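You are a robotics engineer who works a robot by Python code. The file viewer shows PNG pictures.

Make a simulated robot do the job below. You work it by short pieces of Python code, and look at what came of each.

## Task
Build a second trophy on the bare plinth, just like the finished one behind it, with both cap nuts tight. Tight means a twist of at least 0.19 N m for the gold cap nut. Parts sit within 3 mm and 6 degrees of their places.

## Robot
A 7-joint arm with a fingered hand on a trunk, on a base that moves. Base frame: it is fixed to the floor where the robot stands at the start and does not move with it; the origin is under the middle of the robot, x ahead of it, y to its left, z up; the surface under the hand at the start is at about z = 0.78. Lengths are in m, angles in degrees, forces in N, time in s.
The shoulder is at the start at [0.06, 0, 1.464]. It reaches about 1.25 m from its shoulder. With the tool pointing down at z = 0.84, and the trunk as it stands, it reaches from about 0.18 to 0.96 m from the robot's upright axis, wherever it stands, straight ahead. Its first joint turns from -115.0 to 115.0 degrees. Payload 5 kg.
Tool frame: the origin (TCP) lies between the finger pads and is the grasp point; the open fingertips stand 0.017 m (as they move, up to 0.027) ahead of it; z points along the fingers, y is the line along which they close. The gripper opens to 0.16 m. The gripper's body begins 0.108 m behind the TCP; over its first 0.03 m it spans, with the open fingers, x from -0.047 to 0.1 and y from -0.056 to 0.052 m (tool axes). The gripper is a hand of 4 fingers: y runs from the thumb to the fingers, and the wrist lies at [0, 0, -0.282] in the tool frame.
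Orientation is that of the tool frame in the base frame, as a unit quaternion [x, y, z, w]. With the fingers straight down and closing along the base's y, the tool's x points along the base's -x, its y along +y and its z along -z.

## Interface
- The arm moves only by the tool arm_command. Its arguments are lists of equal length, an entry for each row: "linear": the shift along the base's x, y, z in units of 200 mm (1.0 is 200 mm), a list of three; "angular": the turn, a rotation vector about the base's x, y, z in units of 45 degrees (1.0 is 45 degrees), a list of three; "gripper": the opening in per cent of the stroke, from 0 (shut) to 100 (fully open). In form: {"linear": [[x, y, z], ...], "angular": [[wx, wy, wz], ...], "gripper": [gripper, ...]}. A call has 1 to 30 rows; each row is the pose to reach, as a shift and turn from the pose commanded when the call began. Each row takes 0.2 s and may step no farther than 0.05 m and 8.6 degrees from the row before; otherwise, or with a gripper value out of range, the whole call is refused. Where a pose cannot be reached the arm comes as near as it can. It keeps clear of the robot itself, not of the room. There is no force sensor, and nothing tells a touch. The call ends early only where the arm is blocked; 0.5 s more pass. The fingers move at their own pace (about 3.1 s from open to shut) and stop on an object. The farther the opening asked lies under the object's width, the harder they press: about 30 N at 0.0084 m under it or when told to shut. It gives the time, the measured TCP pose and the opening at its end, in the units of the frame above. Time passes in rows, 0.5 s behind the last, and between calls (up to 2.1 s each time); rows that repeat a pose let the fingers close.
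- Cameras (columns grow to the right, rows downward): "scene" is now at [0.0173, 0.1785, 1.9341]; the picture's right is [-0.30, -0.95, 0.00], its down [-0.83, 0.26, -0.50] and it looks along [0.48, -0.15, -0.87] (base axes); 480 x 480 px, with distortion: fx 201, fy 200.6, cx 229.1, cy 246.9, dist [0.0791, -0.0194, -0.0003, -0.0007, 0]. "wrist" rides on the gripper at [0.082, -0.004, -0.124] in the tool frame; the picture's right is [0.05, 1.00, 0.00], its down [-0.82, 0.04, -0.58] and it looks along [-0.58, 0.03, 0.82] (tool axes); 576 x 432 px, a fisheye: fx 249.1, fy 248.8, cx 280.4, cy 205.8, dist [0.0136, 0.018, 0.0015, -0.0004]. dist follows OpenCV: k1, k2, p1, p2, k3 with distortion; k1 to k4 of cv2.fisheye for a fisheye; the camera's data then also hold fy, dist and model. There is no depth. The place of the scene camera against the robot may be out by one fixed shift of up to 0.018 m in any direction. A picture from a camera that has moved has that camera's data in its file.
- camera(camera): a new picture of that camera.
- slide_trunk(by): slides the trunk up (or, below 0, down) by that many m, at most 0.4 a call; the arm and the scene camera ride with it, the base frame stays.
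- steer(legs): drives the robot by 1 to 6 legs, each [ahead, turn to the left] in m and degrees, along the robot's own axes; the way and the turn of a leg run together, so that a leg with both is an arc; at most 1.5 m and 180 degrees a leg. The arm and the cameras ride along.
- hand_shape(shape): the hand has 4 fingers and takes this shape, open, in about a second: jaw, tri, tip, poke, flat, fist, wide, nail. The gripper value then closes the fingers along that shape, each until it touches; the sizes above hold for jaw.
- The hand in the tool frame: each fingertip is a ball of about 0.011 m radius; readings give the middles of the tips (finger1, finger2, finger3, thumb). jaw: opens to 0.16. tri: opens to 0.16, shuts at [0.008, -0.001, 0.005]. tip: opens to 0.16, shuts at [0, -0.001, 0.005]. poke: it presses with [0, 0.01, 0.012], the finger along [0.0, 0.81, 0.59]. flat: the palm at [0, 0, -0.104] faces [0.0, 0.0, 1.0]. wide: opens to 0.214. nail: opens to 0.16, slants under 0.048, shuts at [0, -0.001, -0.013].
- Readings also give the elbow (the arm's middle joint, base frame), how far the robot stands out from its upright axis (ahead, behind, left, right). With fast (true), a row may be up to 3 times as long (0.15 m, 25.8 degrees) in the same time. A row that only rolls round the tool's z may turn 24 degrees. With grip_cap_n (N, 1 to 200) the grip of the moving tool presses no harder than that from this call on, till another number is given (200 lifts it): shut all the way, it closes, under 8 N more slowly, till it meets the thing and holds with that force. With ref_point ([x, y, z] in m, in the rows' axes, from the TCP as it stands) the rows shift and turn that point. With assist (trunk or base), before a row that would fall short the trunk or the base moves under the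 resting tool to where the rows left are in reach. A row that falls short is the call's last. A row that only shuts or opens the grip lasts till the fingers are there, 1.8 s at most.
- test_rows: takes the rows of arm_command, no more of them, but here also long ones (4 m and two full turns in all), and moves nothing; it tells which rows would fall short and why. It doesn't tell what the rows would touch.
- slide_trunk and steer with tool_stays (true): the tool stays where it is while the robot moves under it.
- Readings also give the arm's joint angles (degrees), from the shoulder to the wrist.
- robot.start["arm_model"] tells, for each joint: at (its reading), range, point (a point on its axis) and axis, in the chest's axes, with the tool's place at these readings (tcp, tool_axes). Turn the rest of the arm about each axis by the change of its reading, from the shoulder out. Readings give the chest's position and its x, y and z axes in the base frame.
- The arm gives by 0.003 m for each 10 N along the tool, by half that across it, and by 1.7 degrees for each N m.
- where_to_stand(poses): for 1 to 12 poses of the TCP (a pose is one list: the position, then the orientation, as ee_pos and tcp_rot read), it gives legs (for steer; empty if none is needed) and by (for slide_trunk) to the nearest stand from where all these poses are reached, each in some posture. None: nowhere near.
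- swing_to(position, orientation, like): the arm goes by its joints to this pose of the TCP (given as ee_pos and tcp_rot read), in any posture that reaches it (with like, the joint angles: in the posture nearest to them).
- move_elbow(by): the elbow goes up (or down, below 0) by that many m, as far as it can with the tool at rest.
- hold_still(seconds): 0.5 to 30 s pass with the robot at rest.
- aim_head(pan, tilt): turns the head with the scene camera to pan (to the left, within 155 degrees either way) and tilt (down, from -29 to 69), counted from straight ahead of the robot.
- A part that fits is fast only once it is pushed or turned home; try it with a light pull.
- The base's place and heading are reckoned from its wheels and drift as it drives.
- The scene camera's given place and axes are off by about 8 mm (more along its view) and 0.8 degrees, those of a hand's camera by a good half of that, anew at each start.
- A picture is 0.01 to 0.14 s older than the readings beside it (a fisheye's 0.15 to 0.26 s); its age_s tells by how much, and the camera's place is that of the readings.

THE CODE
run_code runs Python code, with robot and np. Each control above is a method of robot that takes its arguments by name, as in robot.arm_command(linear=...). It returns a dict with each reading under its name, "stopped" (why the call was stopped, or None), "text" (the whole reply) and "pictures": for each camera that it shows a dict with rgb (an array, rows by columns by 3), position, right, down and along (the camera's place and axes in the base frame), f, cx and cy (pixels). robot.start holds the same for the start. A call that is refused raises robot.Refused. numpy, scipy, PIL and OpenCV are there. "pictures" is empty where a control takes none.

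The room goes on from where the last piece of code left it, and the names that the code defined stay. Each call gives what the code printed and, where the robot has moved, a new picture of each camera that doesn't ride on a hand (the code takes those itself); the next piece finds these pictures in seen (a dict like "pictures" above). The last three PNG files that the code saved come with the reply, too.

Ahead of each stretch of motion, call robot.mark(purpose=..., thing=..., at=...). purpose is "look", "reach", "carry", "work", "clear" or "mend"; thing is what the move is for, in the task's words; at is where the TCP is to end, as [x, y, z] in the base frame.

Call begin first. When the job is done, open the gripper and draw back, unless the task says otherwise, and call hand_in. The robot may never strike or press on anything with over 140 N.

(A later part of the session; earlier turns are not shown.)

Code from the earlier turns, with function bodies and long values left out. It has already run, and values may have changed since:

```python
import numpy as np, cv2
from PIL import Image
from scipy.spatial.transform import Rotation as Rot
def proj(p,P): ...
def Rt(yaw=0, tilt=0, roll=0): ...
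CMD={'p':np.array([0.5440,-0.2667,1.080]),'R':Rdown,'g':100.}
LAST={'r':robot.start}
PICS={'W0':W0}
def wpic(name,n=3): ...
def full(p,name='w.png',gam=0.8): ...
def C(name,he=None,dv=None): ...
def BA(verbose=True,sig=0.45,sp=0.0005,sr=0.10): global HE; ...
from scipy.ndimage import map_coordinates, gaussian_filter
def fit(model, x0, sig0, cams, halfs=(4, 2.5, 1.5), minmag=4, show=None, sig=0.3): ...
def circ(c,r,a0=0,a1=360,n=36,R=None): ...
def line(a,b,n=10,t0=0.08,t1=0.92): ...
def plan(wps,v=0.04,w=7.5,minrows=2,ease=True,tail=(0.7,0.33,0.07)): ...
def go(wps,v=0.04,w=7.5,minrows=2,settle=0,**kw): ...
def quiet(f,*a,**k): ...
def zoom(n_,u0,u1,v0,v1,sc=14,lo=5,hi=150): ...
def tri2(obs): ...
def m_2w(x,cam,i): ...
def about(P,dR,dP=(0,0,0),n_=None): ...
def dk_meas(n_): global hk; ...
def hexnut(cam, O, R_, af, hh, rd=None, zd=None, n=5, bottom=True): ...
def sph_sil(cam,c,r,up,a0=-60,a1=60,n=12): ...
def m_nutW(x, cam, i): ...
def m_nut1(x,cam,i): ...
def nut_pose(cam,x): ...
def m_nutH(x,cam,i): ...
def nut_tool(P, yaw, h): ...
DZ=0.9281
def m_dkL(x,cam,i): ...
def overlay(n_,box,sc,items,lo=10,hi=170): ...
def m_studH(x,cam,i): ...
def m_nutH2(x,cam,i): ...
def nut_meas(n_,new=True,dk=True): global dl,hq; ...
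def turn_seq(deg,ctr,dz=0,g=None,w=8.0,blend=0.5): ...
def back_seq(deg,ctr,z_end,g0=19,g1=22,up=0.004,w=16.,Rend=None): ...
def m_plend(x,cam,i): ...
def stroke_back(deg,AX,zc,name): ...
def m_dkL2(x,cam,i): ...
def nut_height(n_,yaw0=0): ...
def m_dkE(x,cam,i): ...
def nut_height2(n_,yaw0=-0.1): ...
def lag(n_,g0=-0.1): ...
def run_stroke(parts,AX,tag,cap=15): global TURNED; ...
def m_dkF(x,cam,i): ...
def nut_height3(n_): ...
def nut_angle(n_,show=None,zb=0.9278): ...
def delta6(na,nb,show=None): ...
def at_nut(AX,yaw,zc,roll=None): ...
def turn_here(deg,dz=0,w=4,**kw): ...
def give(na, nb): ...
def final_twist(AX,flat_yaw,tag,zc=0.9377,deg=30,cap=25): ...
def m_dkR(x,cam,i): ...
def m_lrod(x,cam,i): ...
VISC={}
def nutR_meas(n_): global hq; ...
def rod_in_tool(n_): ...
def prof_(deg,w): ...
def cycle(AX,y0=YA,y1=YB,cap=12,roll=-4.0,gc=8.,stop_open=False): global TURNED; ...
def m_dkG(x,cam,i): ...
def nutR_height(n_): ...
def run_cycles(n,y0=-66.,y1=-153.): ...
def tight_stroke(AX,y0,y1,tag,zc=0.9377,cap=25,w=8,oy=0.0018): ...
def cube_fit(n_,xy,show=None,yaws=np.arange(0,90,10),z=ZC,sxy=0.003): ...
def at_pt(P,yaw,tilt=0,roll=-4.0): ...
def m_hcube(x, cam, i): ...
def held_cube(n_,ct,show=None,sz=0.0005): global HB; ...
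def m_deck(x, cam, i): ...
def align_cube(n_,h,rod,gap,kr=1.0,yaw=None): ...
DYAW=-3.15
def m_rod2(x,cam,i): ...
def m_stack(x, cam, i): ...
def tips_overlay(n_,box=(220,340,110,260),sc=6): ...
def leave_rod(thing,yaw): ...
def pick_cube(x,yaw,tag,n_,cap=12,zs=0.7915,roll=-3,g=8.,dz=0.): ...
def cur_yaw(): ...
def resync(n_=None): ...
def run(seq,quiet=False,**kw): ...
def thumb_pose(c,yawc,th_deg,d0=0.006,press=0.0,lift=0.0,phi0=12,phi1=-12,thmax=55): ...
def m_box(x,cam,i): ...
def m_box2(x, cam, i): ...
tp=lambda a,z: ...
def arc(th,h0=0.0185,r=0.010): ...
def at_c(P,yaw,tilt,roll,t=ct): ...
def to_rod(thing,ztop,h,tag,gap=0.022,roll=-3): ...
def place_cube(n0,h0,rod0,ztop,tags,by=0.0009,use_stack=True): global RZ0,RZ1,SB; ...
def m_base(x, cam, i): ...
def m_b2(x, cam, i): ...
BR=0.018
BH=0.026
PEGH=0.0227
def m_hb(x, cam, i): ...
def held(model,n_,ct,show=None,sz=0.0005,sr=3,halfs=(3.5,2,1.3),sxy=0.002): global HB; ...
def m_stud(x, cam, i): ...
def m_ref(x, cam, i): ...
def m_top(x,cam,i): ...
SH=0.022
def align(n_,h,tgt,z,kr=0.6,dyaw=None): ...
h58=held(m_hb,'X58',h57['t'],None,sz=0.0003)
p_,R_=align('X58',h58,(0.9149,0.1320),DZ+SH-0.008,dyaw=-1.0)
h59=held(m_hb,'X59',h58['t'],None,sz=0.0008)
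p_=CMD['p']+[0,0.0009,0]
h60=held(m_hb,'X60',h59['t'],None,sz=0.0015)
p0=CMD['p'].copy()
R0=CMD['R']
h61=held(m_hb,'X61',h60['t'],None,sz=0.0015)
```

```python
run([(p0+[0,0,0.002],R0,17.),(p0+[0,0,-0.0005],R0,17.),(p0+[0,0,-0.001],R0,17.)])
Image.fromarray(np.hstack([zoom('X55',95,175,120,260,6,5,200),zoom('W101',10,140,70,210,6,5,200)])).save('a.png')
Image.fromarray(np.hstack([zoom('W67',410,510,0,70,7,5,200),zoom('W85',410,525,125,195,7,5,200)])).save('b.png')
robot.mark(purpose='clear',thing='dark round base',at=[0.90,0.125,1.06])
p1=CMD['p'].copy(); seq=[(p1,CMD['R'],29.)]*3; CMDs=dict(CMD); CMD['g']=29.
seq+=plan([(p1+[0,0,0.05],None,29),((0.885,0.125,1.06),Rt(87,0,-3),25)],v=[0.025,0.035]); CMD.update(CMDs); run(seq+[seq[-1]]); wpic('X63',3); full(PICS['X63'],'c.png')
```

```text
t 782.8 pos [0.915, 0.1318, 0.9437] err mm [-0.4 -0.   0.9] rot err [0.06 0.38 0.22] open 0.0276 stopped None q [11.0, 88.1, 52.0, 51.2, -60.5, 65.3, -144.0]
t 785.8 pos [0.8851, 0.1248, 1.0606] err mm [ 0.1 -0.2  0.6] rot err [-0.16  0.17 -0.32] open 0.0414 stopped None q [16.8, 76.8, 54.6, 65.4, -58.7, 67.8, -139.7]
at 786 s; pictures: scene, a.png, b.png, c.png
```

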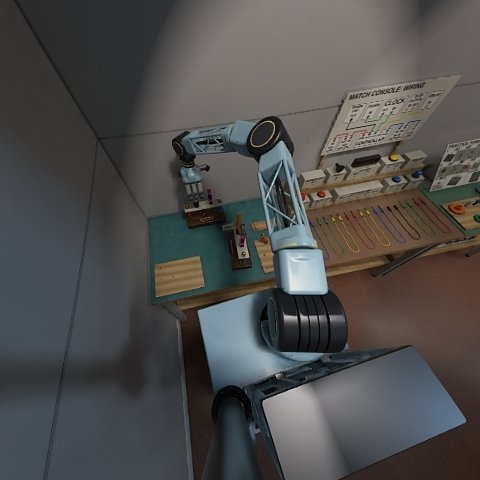

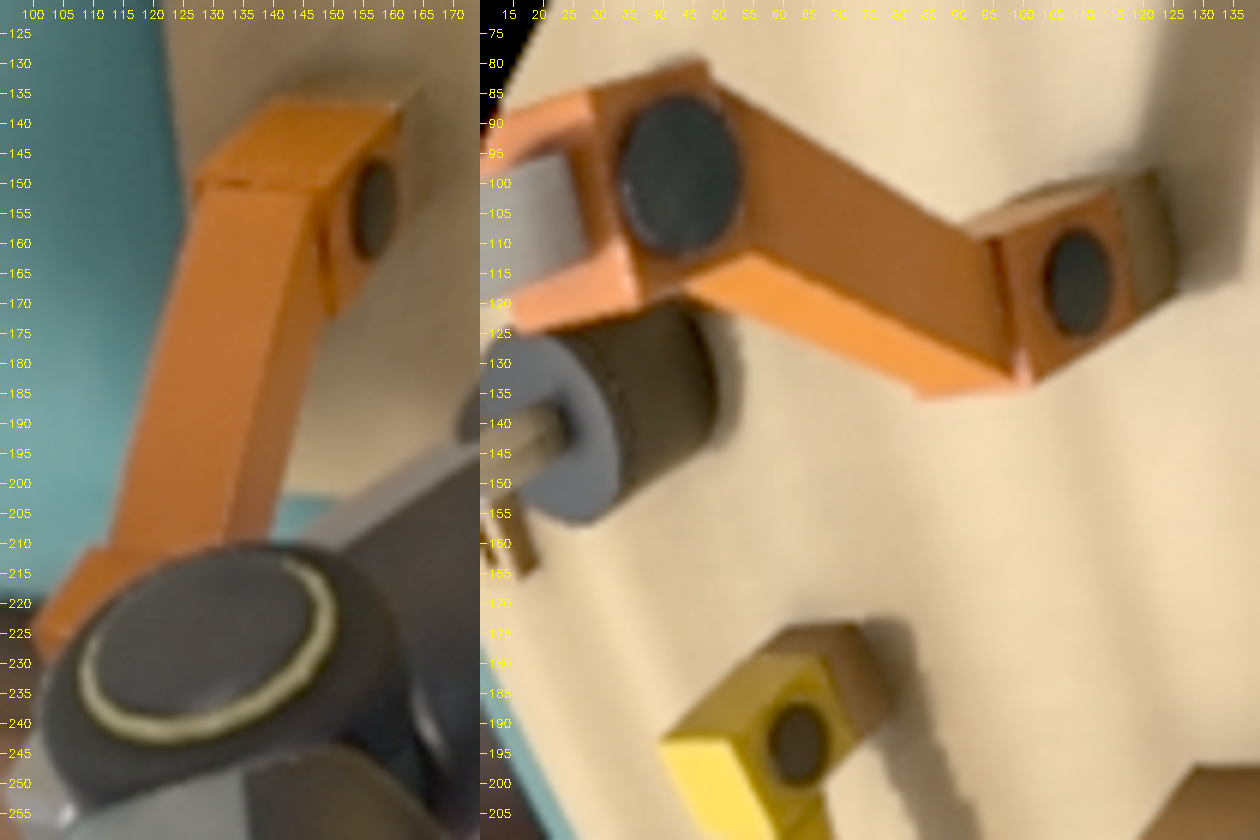

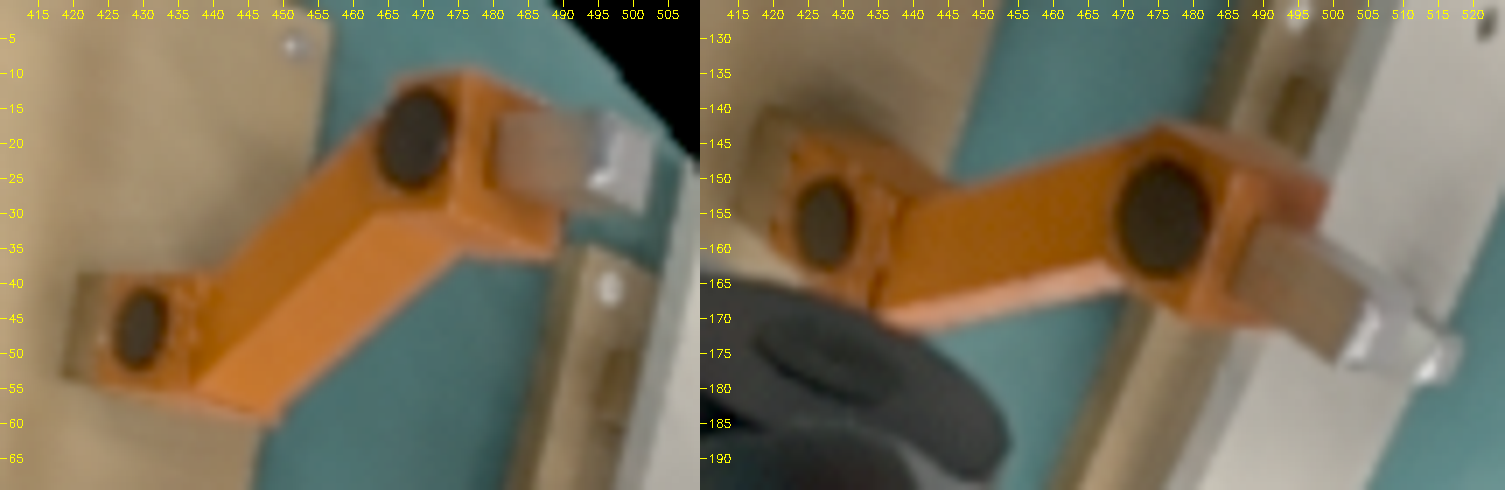

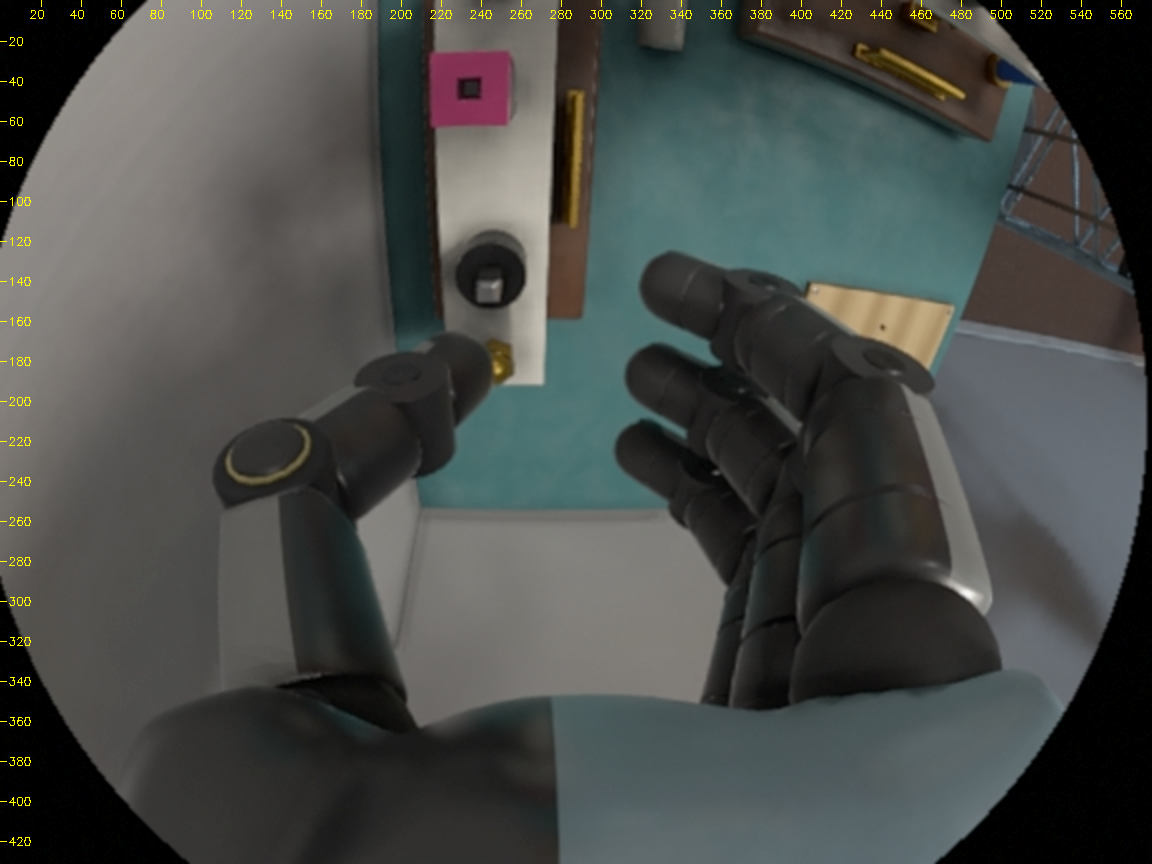

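```python
def bx(cam,O,Rb,c,half,key,n=6,skip=None):
    # box edges with visibility frozen per key
    ctr=O+Rb.apply(c); half=np.array(half,float)
    if key not in VISC:
        loc=Rb.inv().apply(cam['position']-ctr); VISC[key]={(a,s):s*loc[a]>half[a] for a in range(3) for s in (1,-1)}
    vis=VISC[key]; out=[]
    for a in range(3):
        b,d=[i for i in range(3) if i!=a]
        for sb in (1,-1):
            for sd in (1,-1):
                nv=int(vis[(b,sb)])+int(vis[(d,sd)])
                if nv==0 or (skip and skip(a,b,sb,d,sd,nv)): continue
                p0=np.zeros(3); p0[b]=sb*half[b]; p0[d]=sd*half[d]; p1=p0.copy(); p0[a]=-half[a]; p1[a]=half[a]
                out.append(line(ctr+Rb.apply(p0),ctr+Rb.apply(p1),n,0.15,0.85))
    return out
def disc(cam,O,Rb,c,hx,r,key):
    if key not in VISC: VISC[key]=np.sign(Rb.inv().apply(cam['position']-O)[0])
    return circ(O+Rb.apply(np.array(c)+[VISC[key]*hx,0,0]),r,0,360,14,Rb*Rot.from_euler('y',90,degrees=True))
def m_or(x,cam,i):
    # x: ox,oy,oz,yaw, a, hf, L, ztop, ht, pegh, disc r, disc hx ; + per cam dx,dy
    O=np.array(x[:3])+[x[12+2*i],x[13+2*i],0]; Rb=Rot.from_euler('z',x[3],degrees=True); a=x[4]
    out=bx(cam,O,Rb,[0,0,x[5]/2],[a,a,x[5]/2],('of',i),skip=lambda A,b,sb,d,sd,nv:(A!=2 and sd==1 and nv==1))
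    out+=bx(cam,O,Rb,[0,x[6],x[7]-x[8]/2],[a,a,x[8]/2],('ot',i),skip=lambda A,b,sb,d,sd,nv:(A==0 and sd==-1))
    out+=[disc(cam,O,Rb,[0,0,x[5]/2],x[11],x[10],('d',i)),disc(cam,O,Rb,[0,x[6],x[7]-x[8]/2],x[11],x[10],('d',i))]
    return out
VISC.clear(); names=['W101','W67','W85','W0']
xo=fit(m_or,[0.602,-0.2315,0.8015,2,0.009,0.026,0.028,0.081,0.018,0.022,0.0068,0.0105]+[0]*8,[.004,.004,.003,4,.001,.002,.002,.003,.002,.001,.001,.001]+[.001]*8,[C(n) for n in names],halfs=(5,3,2,1.3),minmag=2,show='a.png')
```

```text
fit [0.59822, -0.23416, 0.80571, -3.41706, 0.0098, 0.02362, 0.03034, 0.08056, 0.01591, 0.022, 0.00787, 0.00991, -0.0003, -0.00016, 0.00029, 0.0002, 0.00028, 0.00085, -0.0005, -0.00105] sd [0.00054, 0.00051, 0.00077, 0.22747, 6e-05, 0.00073, 0.00014, 0.00044, 0.00025, 0.001, 0.0001, 0.00017, 0.00086, 0.0005, 0.00057, 0.00052, 0.00066, 0.00055, 0.00052, 0.00053] n 388 med 0.33
at 786 s; pictures: a.png
```

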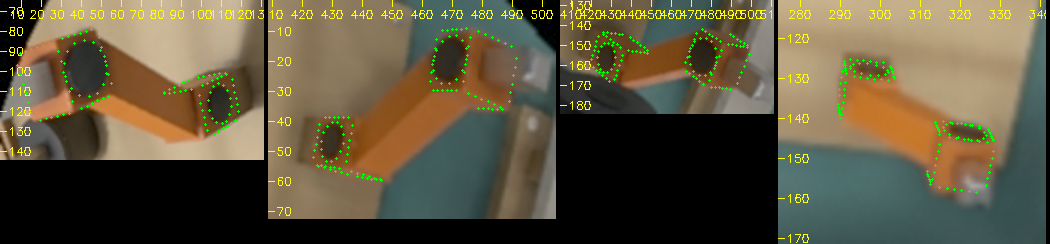

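```python
robot.mark(purpose='reach',thing='orange link of the figure',at=[0.598,-0.234,0.824])
p1,R1=at_pt((0.5982,-0.2335,0.865),86.6,0,-3)
wps=[((0.82,0.02,1.075),Rt(83,0,-3),25),((0.77,-0.20,1.06),Rt(80,0,-3),25),((0.62,-0.24,1.0),Rt(85,0,-3),25),(p1+[0,0,0.07],R1,25),(p1,R1,25)]
go(wps,v=[0.045,0.045,0.045,0.035,0.025],settle=2); wpic('X64',4); full(PICS['X64'],'a.png'); Image.fromarray(zoom('X64',235,335,110,290,6,5,200)).save('b.png')
```

```text
t 790.3 pos [0.5983, -0.2333, 0.8703] err mm [ 0.3  0.2 -0. ] rot err [ 0.07  0.08 -0.09] open 0.0414 stopped None q [55.1, 76.8, 39.5, 103.6, -82.4, 40.6, -139.0]
at 790 s; pictures: scene, a.png, b.png
```

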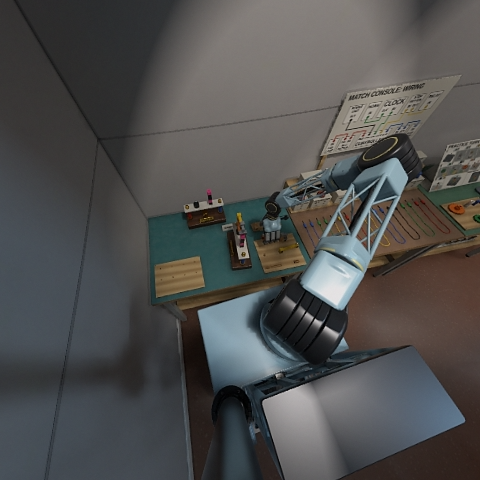

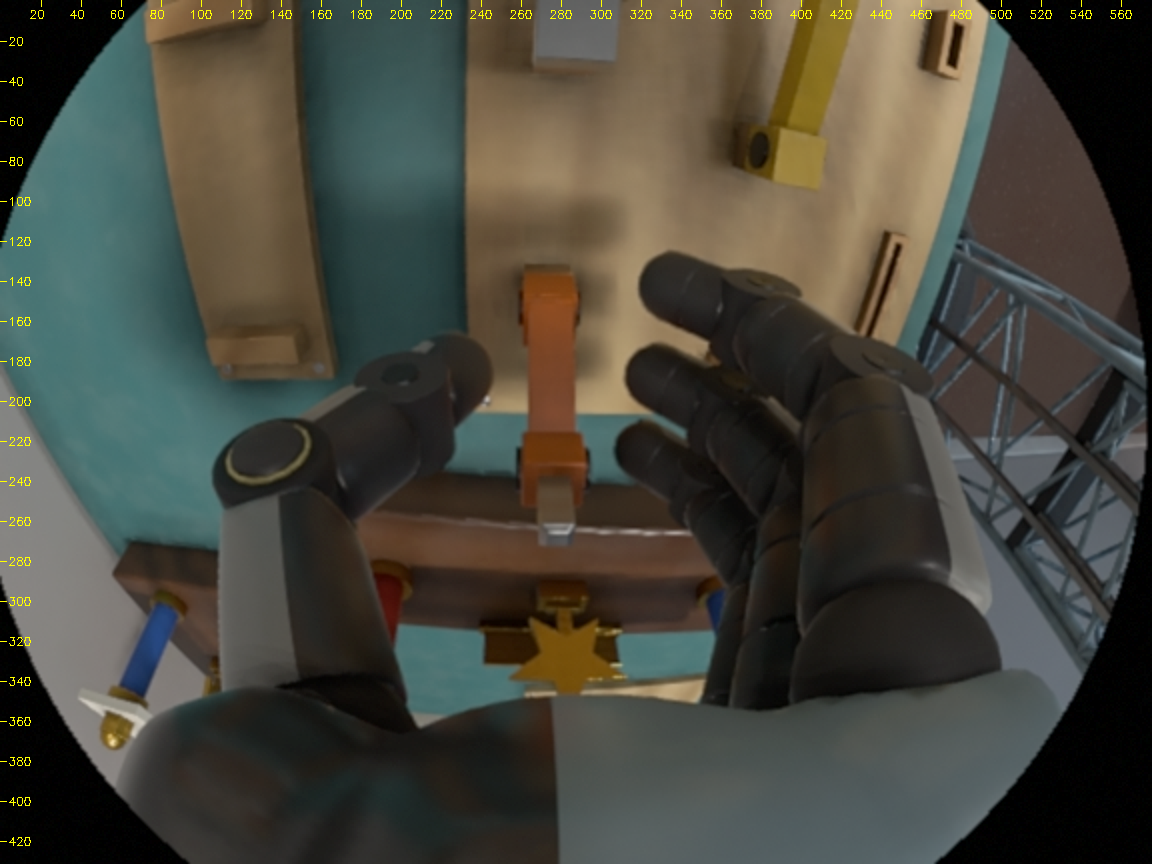

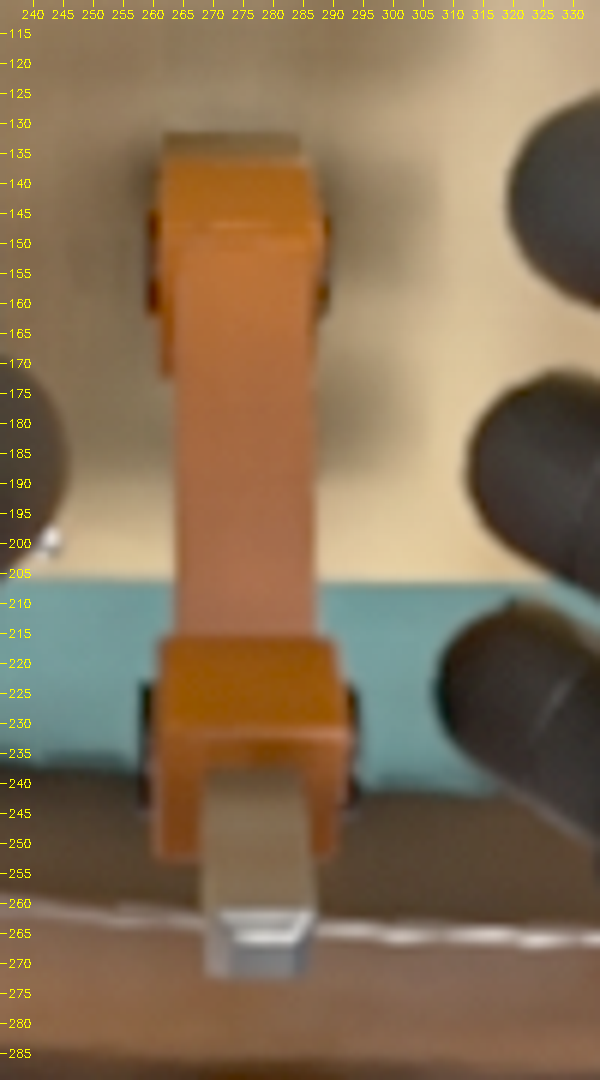

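```python
def or_front(O,Rb,a,hf,L,zt,ht,ph,lw):
    P=lambda x,y,z:O+Rb.apply([x,y,z]); q=0.005; zb=zt-ht; zc=zt+ph-0.0025
    out=[line(P(-a,-a,0),P(a,-a,0),10,.12,.88),line(P(-a,-a,zb-0.0+0)+Rb.apply([0,L,0]),P(a,-a,zb)+Rb.apply([0,L,0]),4,.02,.12),line(P(-a,L-a,zt),P(a,L-a,zt),10,.12,.88)]
    for s in (1,-1):
        out+=[line(P(s*a,-a,0),P(s*a,-a,hf),5,.08,.55),line(P(s*a,L-a,zb),P(s*a,L-a,zt),4,.05,.35),line(P(s*a,L+a,zt),P(s*a,L-a,zt),4,.05,.35),line(P(s*q,L-q,zt),P(s*q,L-q,zc),6,.1,.9),line(P(s*a,L+a,zt),P(s*0.0075,L+a,zt),2,.3,.7)]
        out+=[line(P(s*lw,-0.007+L*0.45,hf+(zb-hf)*0.45),P(s*lw,L-0.009,zb-0.003),8,.05,.9)]
    out+=[line(P(-a,L-a,zb),P(a,L-a,zb),8,.15,.85),line(P(-q,L-q,zc),P(q,L-q,zc),6,.15,.85),line(P(-q+.0025,L+q-.0025,zt+ph),P(q-.0025,L+q-.0025,zt+ph),5,.1,.9)]
    return out
def m_or2(x,cam,i):
    if i<4: return m_or(x,cam,i)
    O=np.array(x[:3])+[x[12+2*i],x[13+2*i],0]; Rb=Rot.from_euler('z',x[3],degrees=True)
    return or_front(O,Rb,x[4],x[5],x[6],x[7],x[8],x[9],x[22])
x0=np.r_[xo,0,0,0.0078]; x0[2]=0.8035; x0[5]=0.026; x0[7]=0.0825; x0[8]=0.017
xo2=fit(m_or2,x0,[.004,.004,.002,4,.001,.002,.002,.003,.002,.002,.001,.001]+[.001]*10+[.001],[C(n) for n in names+['X64']],halfs=(3,2,1.3),minmag=2)
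OR=[xo2[4],xo2[5],xo2[6],xo2[7],xo2[8],xo2[9],xo2[22]]; O64=xo2[:3]+[xo2[20],xo2[21],0]; print(O64,OR)
Image.fromarray(overlay('X64',(235,335,120,285),6,[(np.vstack([a for a,b in m_or2(xo2,C('X64'),4)]),(0,255,0))],5,200)).save('a.png')
```

```text
fit [0.59843, -0.23418, 0.80464, -3.55487, 0.00985, 0.02729, 0.03049, 0.08175, 0.01512, 0.02288, 0.00786, 0.01031, -0.00059, -0.00022, 4e-05, 8e-05, -0.00016, 0.00086, -0.00069, -0.00104, 0.00117, 0.00016, 0.00807] sd [0.00047, 0.00045, 0.0007, 0.17909, 5e-05, 0.00044, 0.00013, 0.00041, 0.00022, 0.00022, 9e-05, 0.00015, 0.00074, 0.00046, 0.00052, 0.00046, 0.00061, 0.00053, 0.00048, 0.00048, 0.00047, 0.00053, 0.0001] n 497 med 0.35
[ 0.5996 -0.234   0.8046] [np.float64(0.009845077681697408), np.float64(0.02728677336900011), np.float64(0.03048832821508939), np.float64(0.08174571897244487), np.float64(0.015117313295014067), np.float64(0.022875107204813207), np.float64(0.008070771588617475)]
at 790 s; pictures: a.png
```

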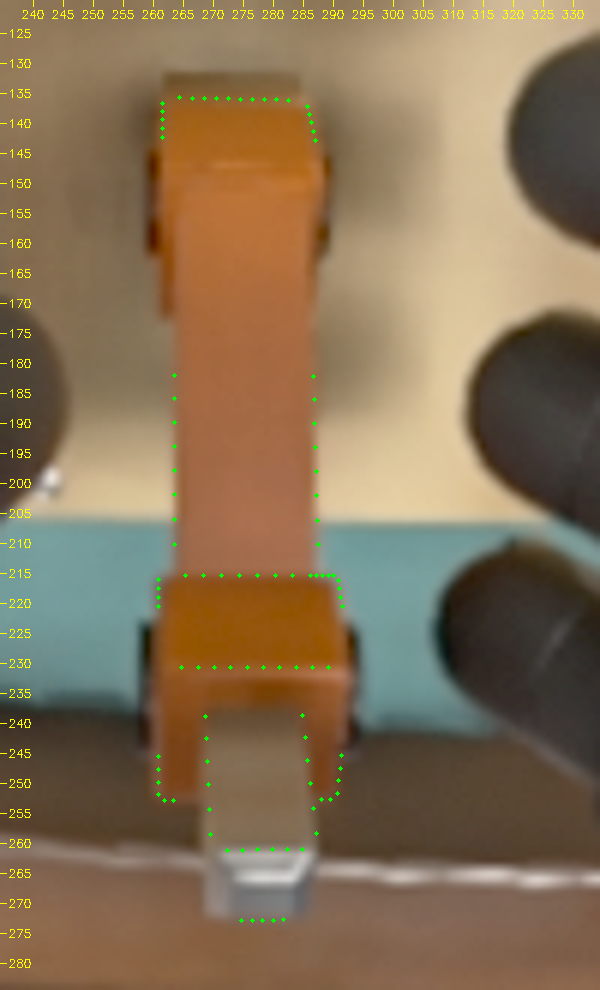

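```python
e=CMD['p']-C('X64')['ttool']
p_,R_=at_pt([O64[0]+0.6*e[0]+0.0005,O64[1]+0.6*e[1]+0.001,O64[2]+0.0145],86.5,0,-3)
seq=plan([(p_,R_,20)],v=0.014)+[(p_,R_,7.)]*8
r=run(seq,grip_cap_n=12); print(r['fingertips']); wpic('X65',4)
def m_ho(x,cam,i):
    Rb=Rot.from_rotvec(np.radians(x[3:6]))*HB*Rot.from_euler('z',90,degrees=True); return or_front(np.array(x[:3]),Rb,*OR)
cam=C('X65'); ho=held(m_ho,'X65',cam['Rtool'].inv().apply(O64-cam['ttool']),'c.png',sz=0.0002,sr=2)
Image.fromarray(zoom('X65',225,345,130,360,5,5,200)).save('a.png')
```

```text
t 793.9 pos [0.6014, -0.2326, 0.8235] err mm [ 1.4  0.1 -1. ] rot err [0.07 0.08 0.01] open 0.0154 stopped None q [53.5, 80.8, 37.5, 100.1, -84.6, 39.1, -138.2]
[[0.0294, 0.013, 0.0035], [0.0, 0.0197, 0.0059], [-0.0304, 0.0131, 0.0038], [-0.0006, -0.0193, 0.0034]]
X65 bottom [ 0.5995 -0.2332  0.8044] in tool [ 0.77  0.12 19.58] lean x,y deg [-1.9 -0.3] yaw -3.5
at 794 s; pictures: scene, c.png, a.png
```

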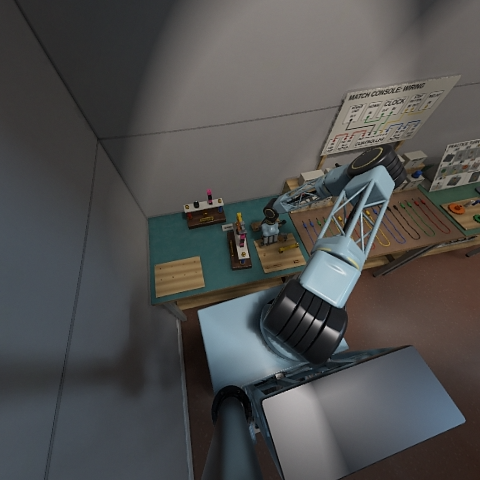

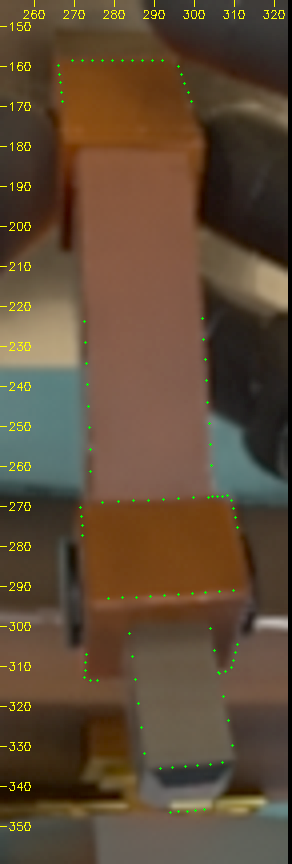

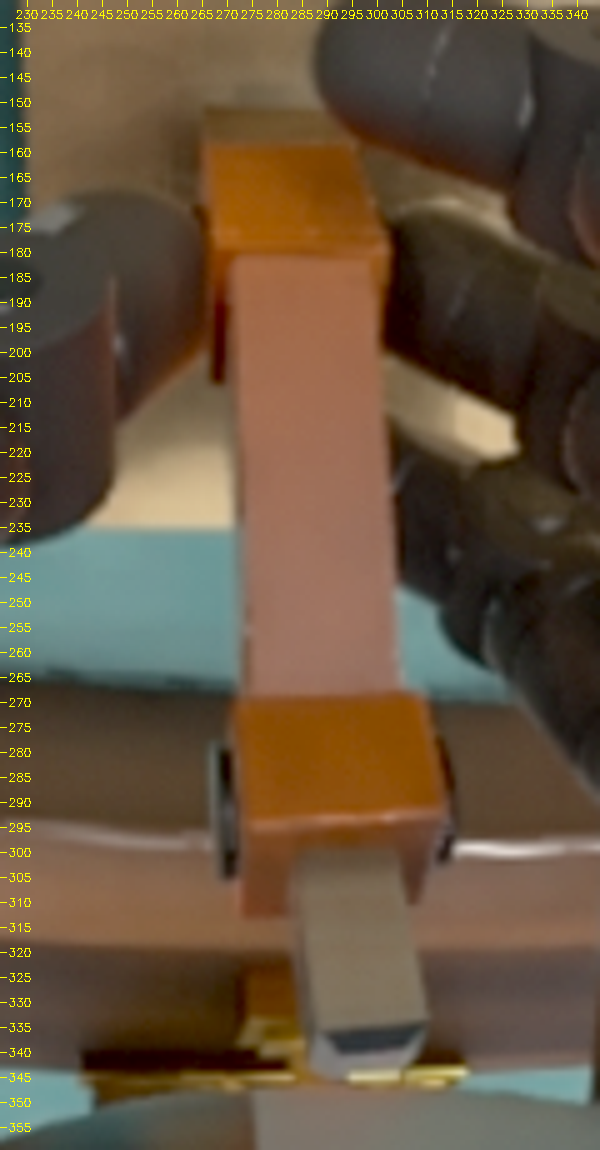

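```python
robot.mark(purpose='carry',thing='orange link of the figure',at=[0.915,0.131,DZ+0.026+0.019])
go([(CMD['p']+[0.0003,0,0.036],None,None)],v=0.007,settle=1); wpic('X66',4); print(LAST['r']['fingertips'])
h66=held(m_ho,'X66',ho['t'],'c.png',sz=0.001,sr=4,halfs=(7,4,2,1.3))
Image.fromarray(np.hstack([zoom(n_,225,345,130,360,4,5,200) for n_ in ('X65','X66')])).save('a.png')
```

```text
t 795.9 pos [0.6007, -0.2335, 0.8595] err mm [ 0.4 -0.8 -1. ] rot err [0.07 0.08 0.01] open 0.0145 stopped None q [54.6, 77.6, 39.2, 102.8, -82.7, 40.4, -138.9]
[[0.0294, 0.013, 0.0035], [0.0004, 0.0206, 0.0072], [-0.0304, 0.0131, 0.0038], [0.0008, -0.0188, 0.0032]]
X66 bottom [ 0.5977 -0.2336  0.8403] in tool [ 0.99  1.26 19.69] lean x,y deg [0.8 0.5] yaw -1.0
at 796 s; pictures: scene, c.png, a.png
```

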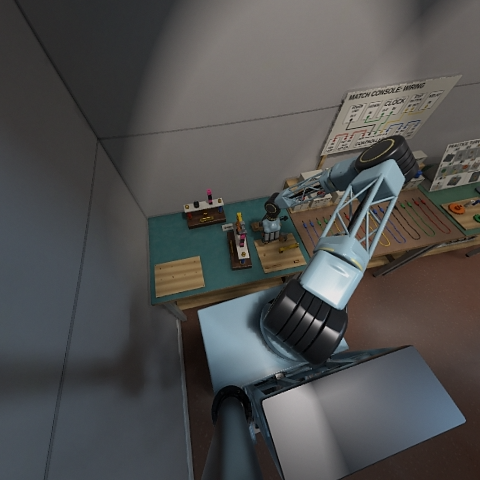

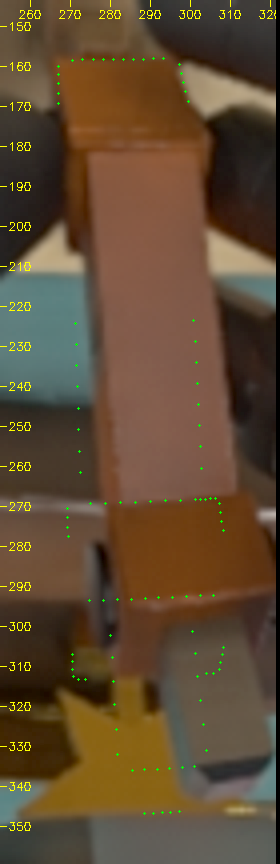

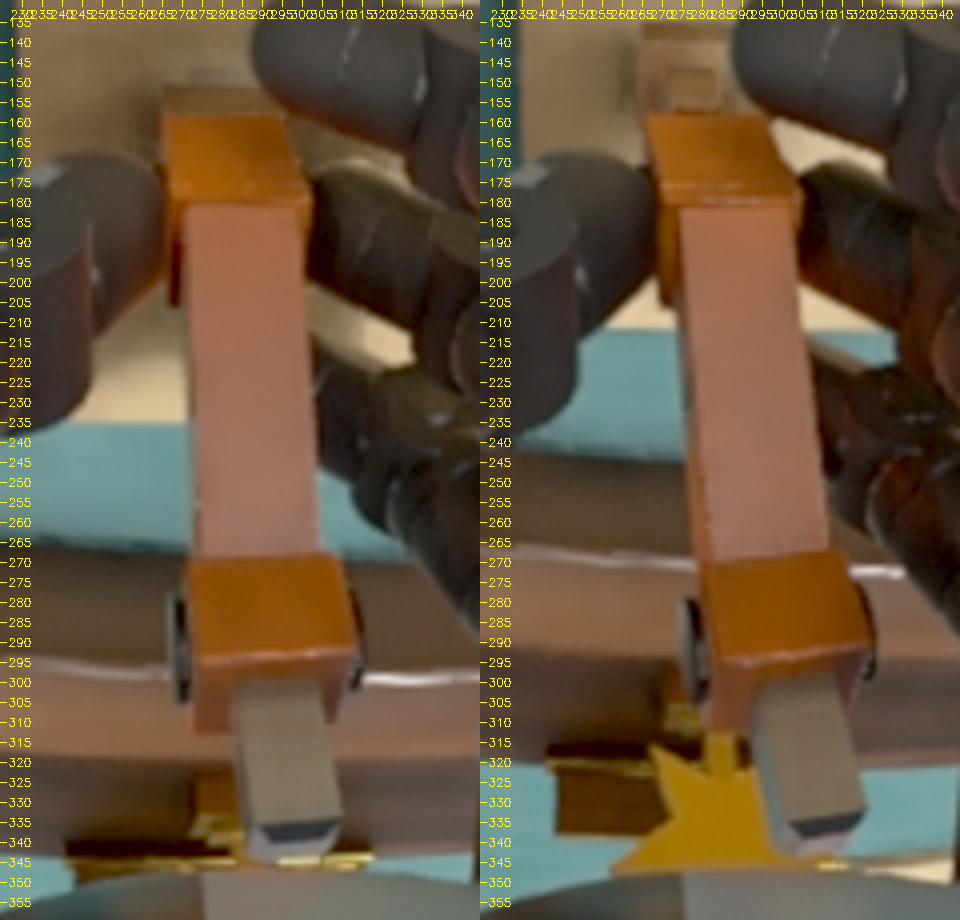

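```python
def held2(model,n_,h0,show=None,sz=0.0005,rolls=np.arange(-6,6.1,1),pitches=(0,),yaws=(0,),piv=(0,0,0.005)):
    global HB
    cam=C(n_); img=np.stack([gaussian_filter(cam['rgb'][...,i].astype(float),0.8) for i in range(3)],-1); best=[]; piv=np.array(piv)
    f=lambda q:np.stack([map_coordinates(img[...,i],[q[:,1],q[:,0]],order=1,mode='nearest') for i in range(3)],-1)
    for ro in rolls:
      for pi_ in pitches:
        for yw in yaws:
          for dy in (-0.002,-0.001,0,0.001,0.002):
            dR=Rot.from_rotvec(np.radians([ro,pi_,yw])); HB=cam['Rtool']*dR*h0['Rt']; c0=cam['ttool']+cam['Rtool'].apply(piv+dR.apply(h0['t']-piv)+[0,dy,0])
            m=model(np.r_[c0,0,0,0],cam,0); P=np.vstack([a for a,b in m]); T=np.vstack([b for a,b in m]); uv=proj(cam,P); t=proj(cam,P+T*1e-4)-uv; t/=np.linalg.norm(t,axis=1,keepdims=True); n=np.c_[t[:,1],-t[:,0]]
            best.append((np.sqrt(np.linalg.norm(f(uv+1.3*n)-f(uv-1.3*n),axis=1)).mean(),HB,c0))
    s,HB,c0=max(best,key=lambda b:b[0])
    x=quiet(fit,model,np.r_[c0,0,0,0],[.002,.002,sz,3,3,3],[cam],halfs=(3,2,1.3),minmag=2,show=show)
    Rb=Rot.from_rotvec(np.radians(x[3:6]))*HB; t=cam['Rtool'].inv().apply(x[:3]-cam['ttool']); up=Rb.apply([0,0,1]); e=Rb.apply([1,0,0]); yaw=(np.degrees(np.arctan2(e[1],e[0]))+45)%90-45
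    print(n_,'bottom',np.round(x[:3],4),'in tool',np.round(t*1000,2),'lean x,y deg',np.round(np.degrees(up[:2]),1),'yaw %.1f'%yaw)
    return dict(bot=x[:3],R=Rb,t=t,up=up,yaw=yaw,Rt=cam['Rtool'].inv()*Rb)
h66=held2(m_ho,'X66',ho)
BT=DZ+0.026; STD=np.array([0.9148,0.1312])
R_=Rt(90+DYAW,0,-5); p_=np.r_[STD+[0,0.001],BT+SH+0.022]-R_.apply(h66['t']*[1,0,1])
wps=[((0.62,-0.245,0.97),Rt(85,0,-4),None),((0.77,-0.21,1.06),Rt(80,0,-4),None),((0.82,0.0,1.078),Rt(83,0,-4),None),((0.885,0.125,1.07),Rt(86,0,-5),None),(p_,R_,None)]
go(wps,v=[0.03,0.035,0.035,0.033,0.022],settle=2); wpic('X67',4); print(LAST['r']['fingertips'])
h67=held2(m_ho,'X67',h66,'c.png',pitches=(-3,-1.5,0,1.5,3)); full(PICS['X67'],'a.png'); Image.fromarray(zoom('X67',225,335,90,200,8,5,200)).save('b.png')
```

```text
X66 bottom [ 0.5986 -0.2335  0.8399] in tool [ 0.81  0.41 20.01] lean x,y deg [-4.8  1.4] yaw -2.8
t 801.4 pos [0.9175, 0.1336, 1.0179] err mm [ 0.9  0.7 -0.1] rot err [ 0.01 -0.13 -0.26] open 0.0128 stopped None q [11.7, 83.3, 53.9, 52.3, -57.7, 71.0, -145.4]
[[0.0305, 0.0136, 0.0049], [0.0001, 0.0205, 0.0073], [-0.0299, 0.0152, 0.0052], [-0.0005, -0.0193, 0.0036]]
X67 bottom [0.916  0.1313 0.9972] in tool [ 2.21 -0.44 20.49] lean x,y deg [0.4 3.8] yaw -3.4
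at 801 s; pictures: scene, c.png, a.png, b.png
```

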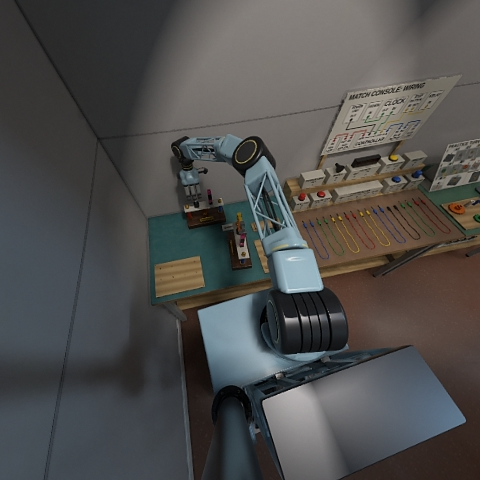

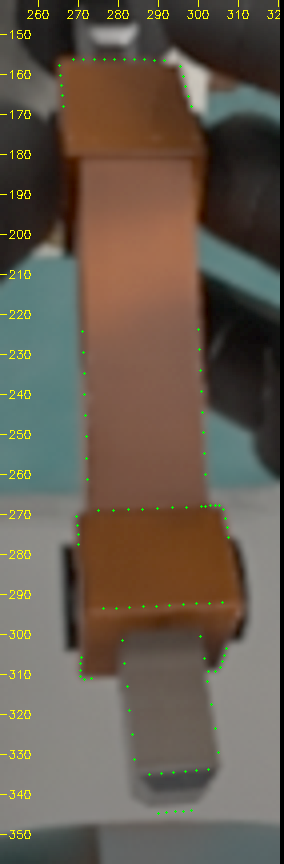

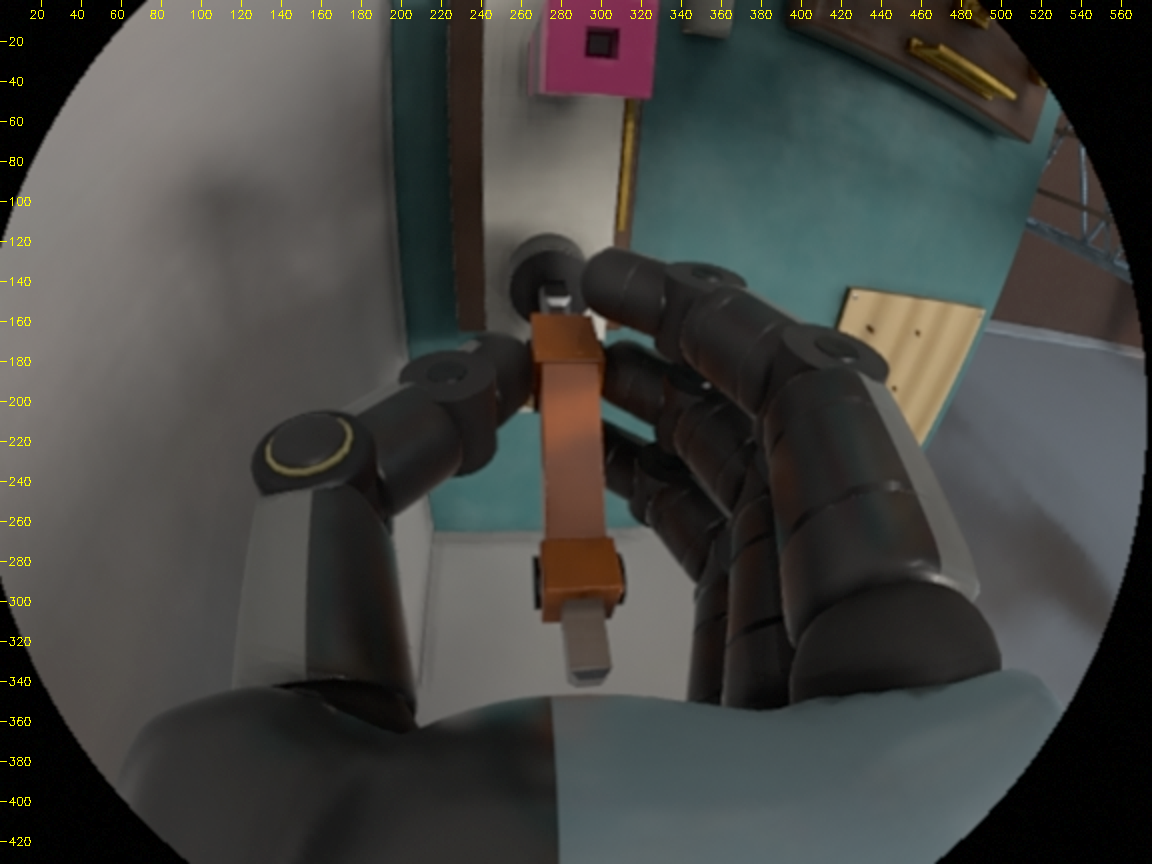

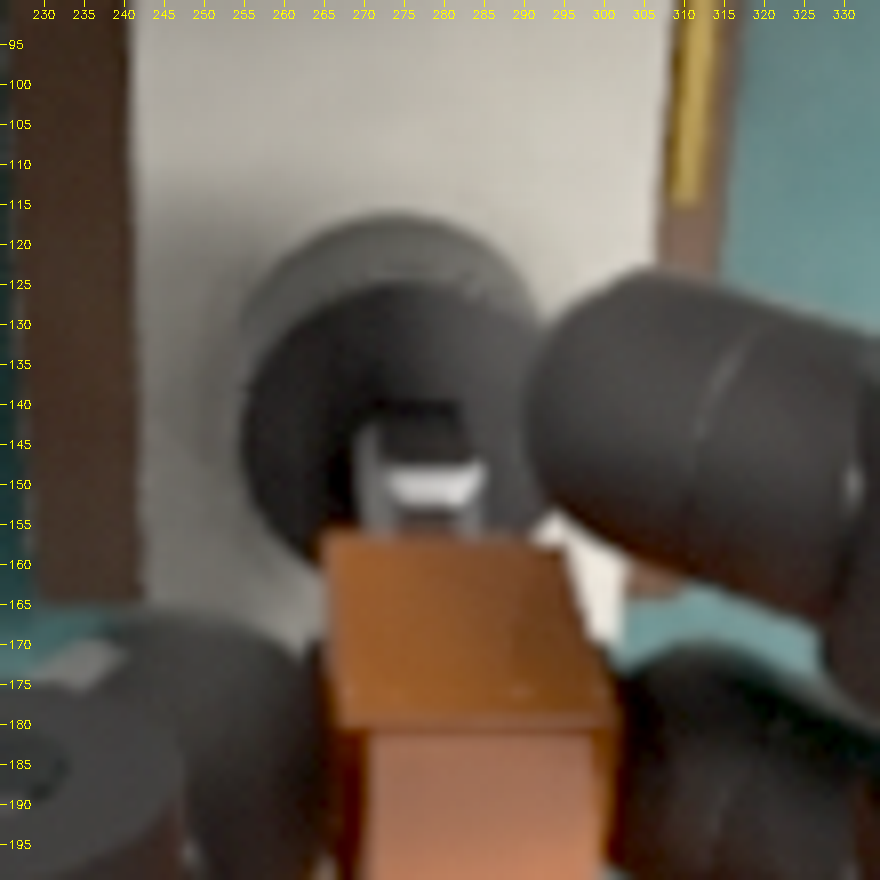

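```python
def m_b3(x,cam,i):
    c=np.array([x[0],x[1],DZ]); d=cam['position']-c; a=np.degrees(np.arctan2(d[1],d[0])); top=c+[0,0,BH]
    Rb=Rot.from_euler('z',DYAW,degrees=True); P=lambda a_,b_,z:top+Rb.apply([a_,b_,z]); q=0.005; zt=PEGH-0.0025
    out=[circ(top,BR,a-BA[0],a+BA[1],24),circ(c,BR,a-60,a+60,16)]
    if BA[2]: out+=[line(P(-q,-q,zt),P(q,-q,zt),6,.15,.65)]
    return out
BA=(45,100,True); xt=fit(m_b3,STD,[.003,.003],[C('X67')],halfs=(3,2,1.2),minmag=2,show='b.png')
p_,R_=align('X67',h67,xt[:2]+[0,0.0008],BT+SH+0.0035,kr=1.0,dyaw=0)
go([(p_,R_,None)],v=0.009,w=2,settle=1); wpic('X68',4)
h68=held2(m_ho,'X68',h67,'c.png',sz=0.0003,rolls=(-2,-1,0,1,2),pitches=(-1.5,0,1.5)); BA=(45,70,False)
xt=fit(m_b3,xt[:2],[.003,.003],[C('X68')],halfs=(3,2,1.2),minmag=2,show='a.png')
```

```text
fit [0.91503, 0.13126] sd [0.00015, 0.00011] n 46 med 0.17
t 802.5 pos [0.9158, 0.1335, 0.9999] err mm [ 0.3  1.2 -0.6] rot err [0.33 0.29 0.14] open 0.0128 stopped None q [13.6, 84.9, 55.1, 52.8, -56.5, 68.5, -147.8]
X68 bottom [0.9143 0.1316 0.9793] in tool [ 2.72 -0.61 20.43] lean x,y deg [0.2 0.2] yaw -3.0
fit [0.91519, 0.13047] sd [0.00013, 0.0001] n 40 med 0.16
at 803 s; pictures: scene, b.png, c.png, a.png
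```

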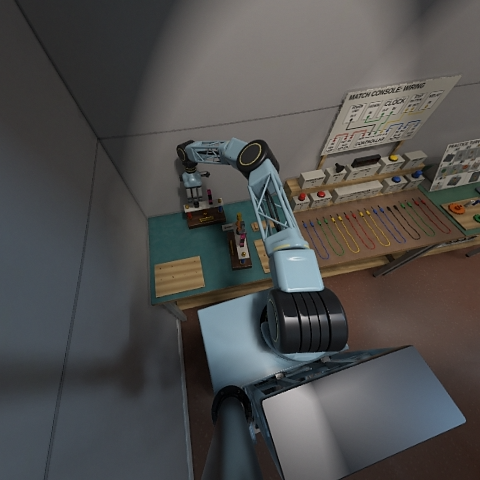

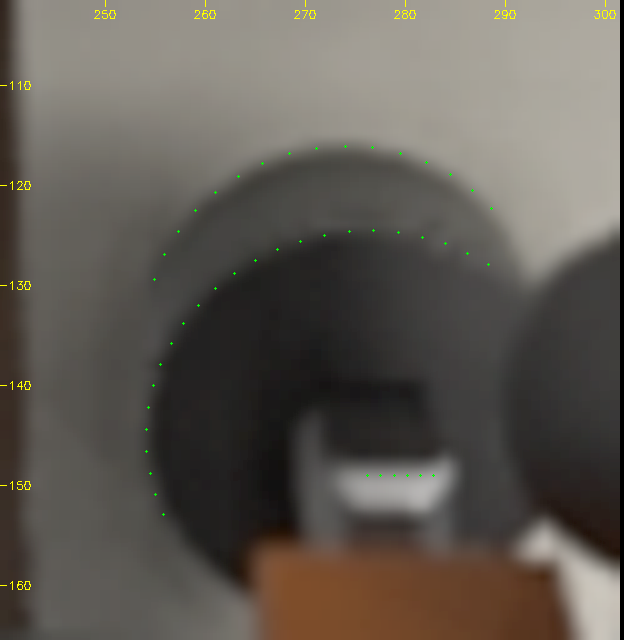

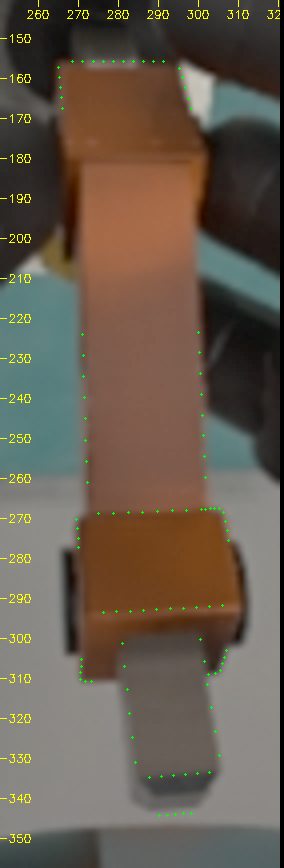

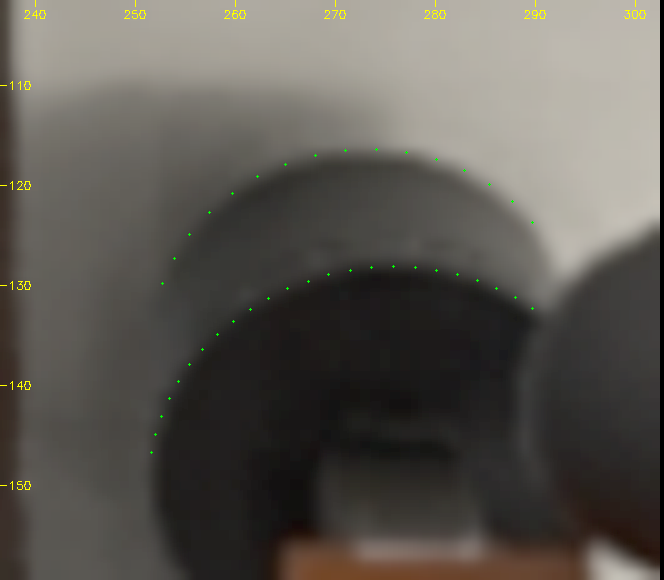

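```python
p_=CMD['p']+[0.0008,-0.0002,-0.012]
go([(np.r_[p_[:2],CMD['p'][2]-0.001],None,None),(p_,None,None)],v=0.003,settle=1); wpic('X69',4)
h69=held2(m_ho,'X69',h68,None,sz=0.0008,rolls=(-3,-2,-1,0,1,2,3),pitches=(-3,-1.5,0,1.5,3))
d=h69['t']-h68['t']; ez=LAST['r']['ee_pos'][2]-CMD['p'][2]; print(d,ez); ims=[zoom(n_,225,345,110,360,4,5,200) for n_ in ('X68','X69')]
if np.abs(d).max()<0.002 and ez<0.002:
    sh=CMD['R'].apply(d*[1,1,0])*[1,1,0]; p_=CMD['p']+0.7*sh; dz=h69['bot'][2]-BT+0.0035
    go([(p_+[0,0,-dz],None,None)],v=0.004,settle=2); wpic('X70',4); h70=held2(m_ho,'X70',h69,None,sz=0.0012,rolls=(-2,-1,0,1,2),pitches=(-3,-1.5,0,1.5,3)); ims.append(zoom('X70',225,345,110,360,4,5,200))
Image.fromarray(np.hstack(ims)).save('a.png')
```

```text
t 804.2 pos [0.9166, 0.132, 0.9887] err mm [ 0.3 -0.1  0.2] rot err [-0.    0.3   0.07] open 0.0128 stopped None q [13.3, 85.8, 54.7, 52.0, -56.5, 68.0, -148.2]
X69 bottom [0.9143 0.1315 0.9678] in tool [ 2.09 -0.06 20.75] lean x,y deg [ 0.4 -0. ] yaw -3.6
[-0.0006  0.0006  0.0003] 0.00021386015852398188
t 806.3 pos [0.9159, 0.1312, 0.9737] err mm [-0.  -1.4  2.4] rot err [-0.    0.3   0.07] open 0.0128 stopped None q [13.1, 87.6, 55.6, 50.8, -58.2, 67.8, -148.3]
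X70 bottom [0.9141 0.1319 0.9525] in tool [ 1.61  0.05 20.2 ] lean x,y deg [ 0.1 -1.9] yaw -3.9
at 806 s; pictures: scene, a.png
```

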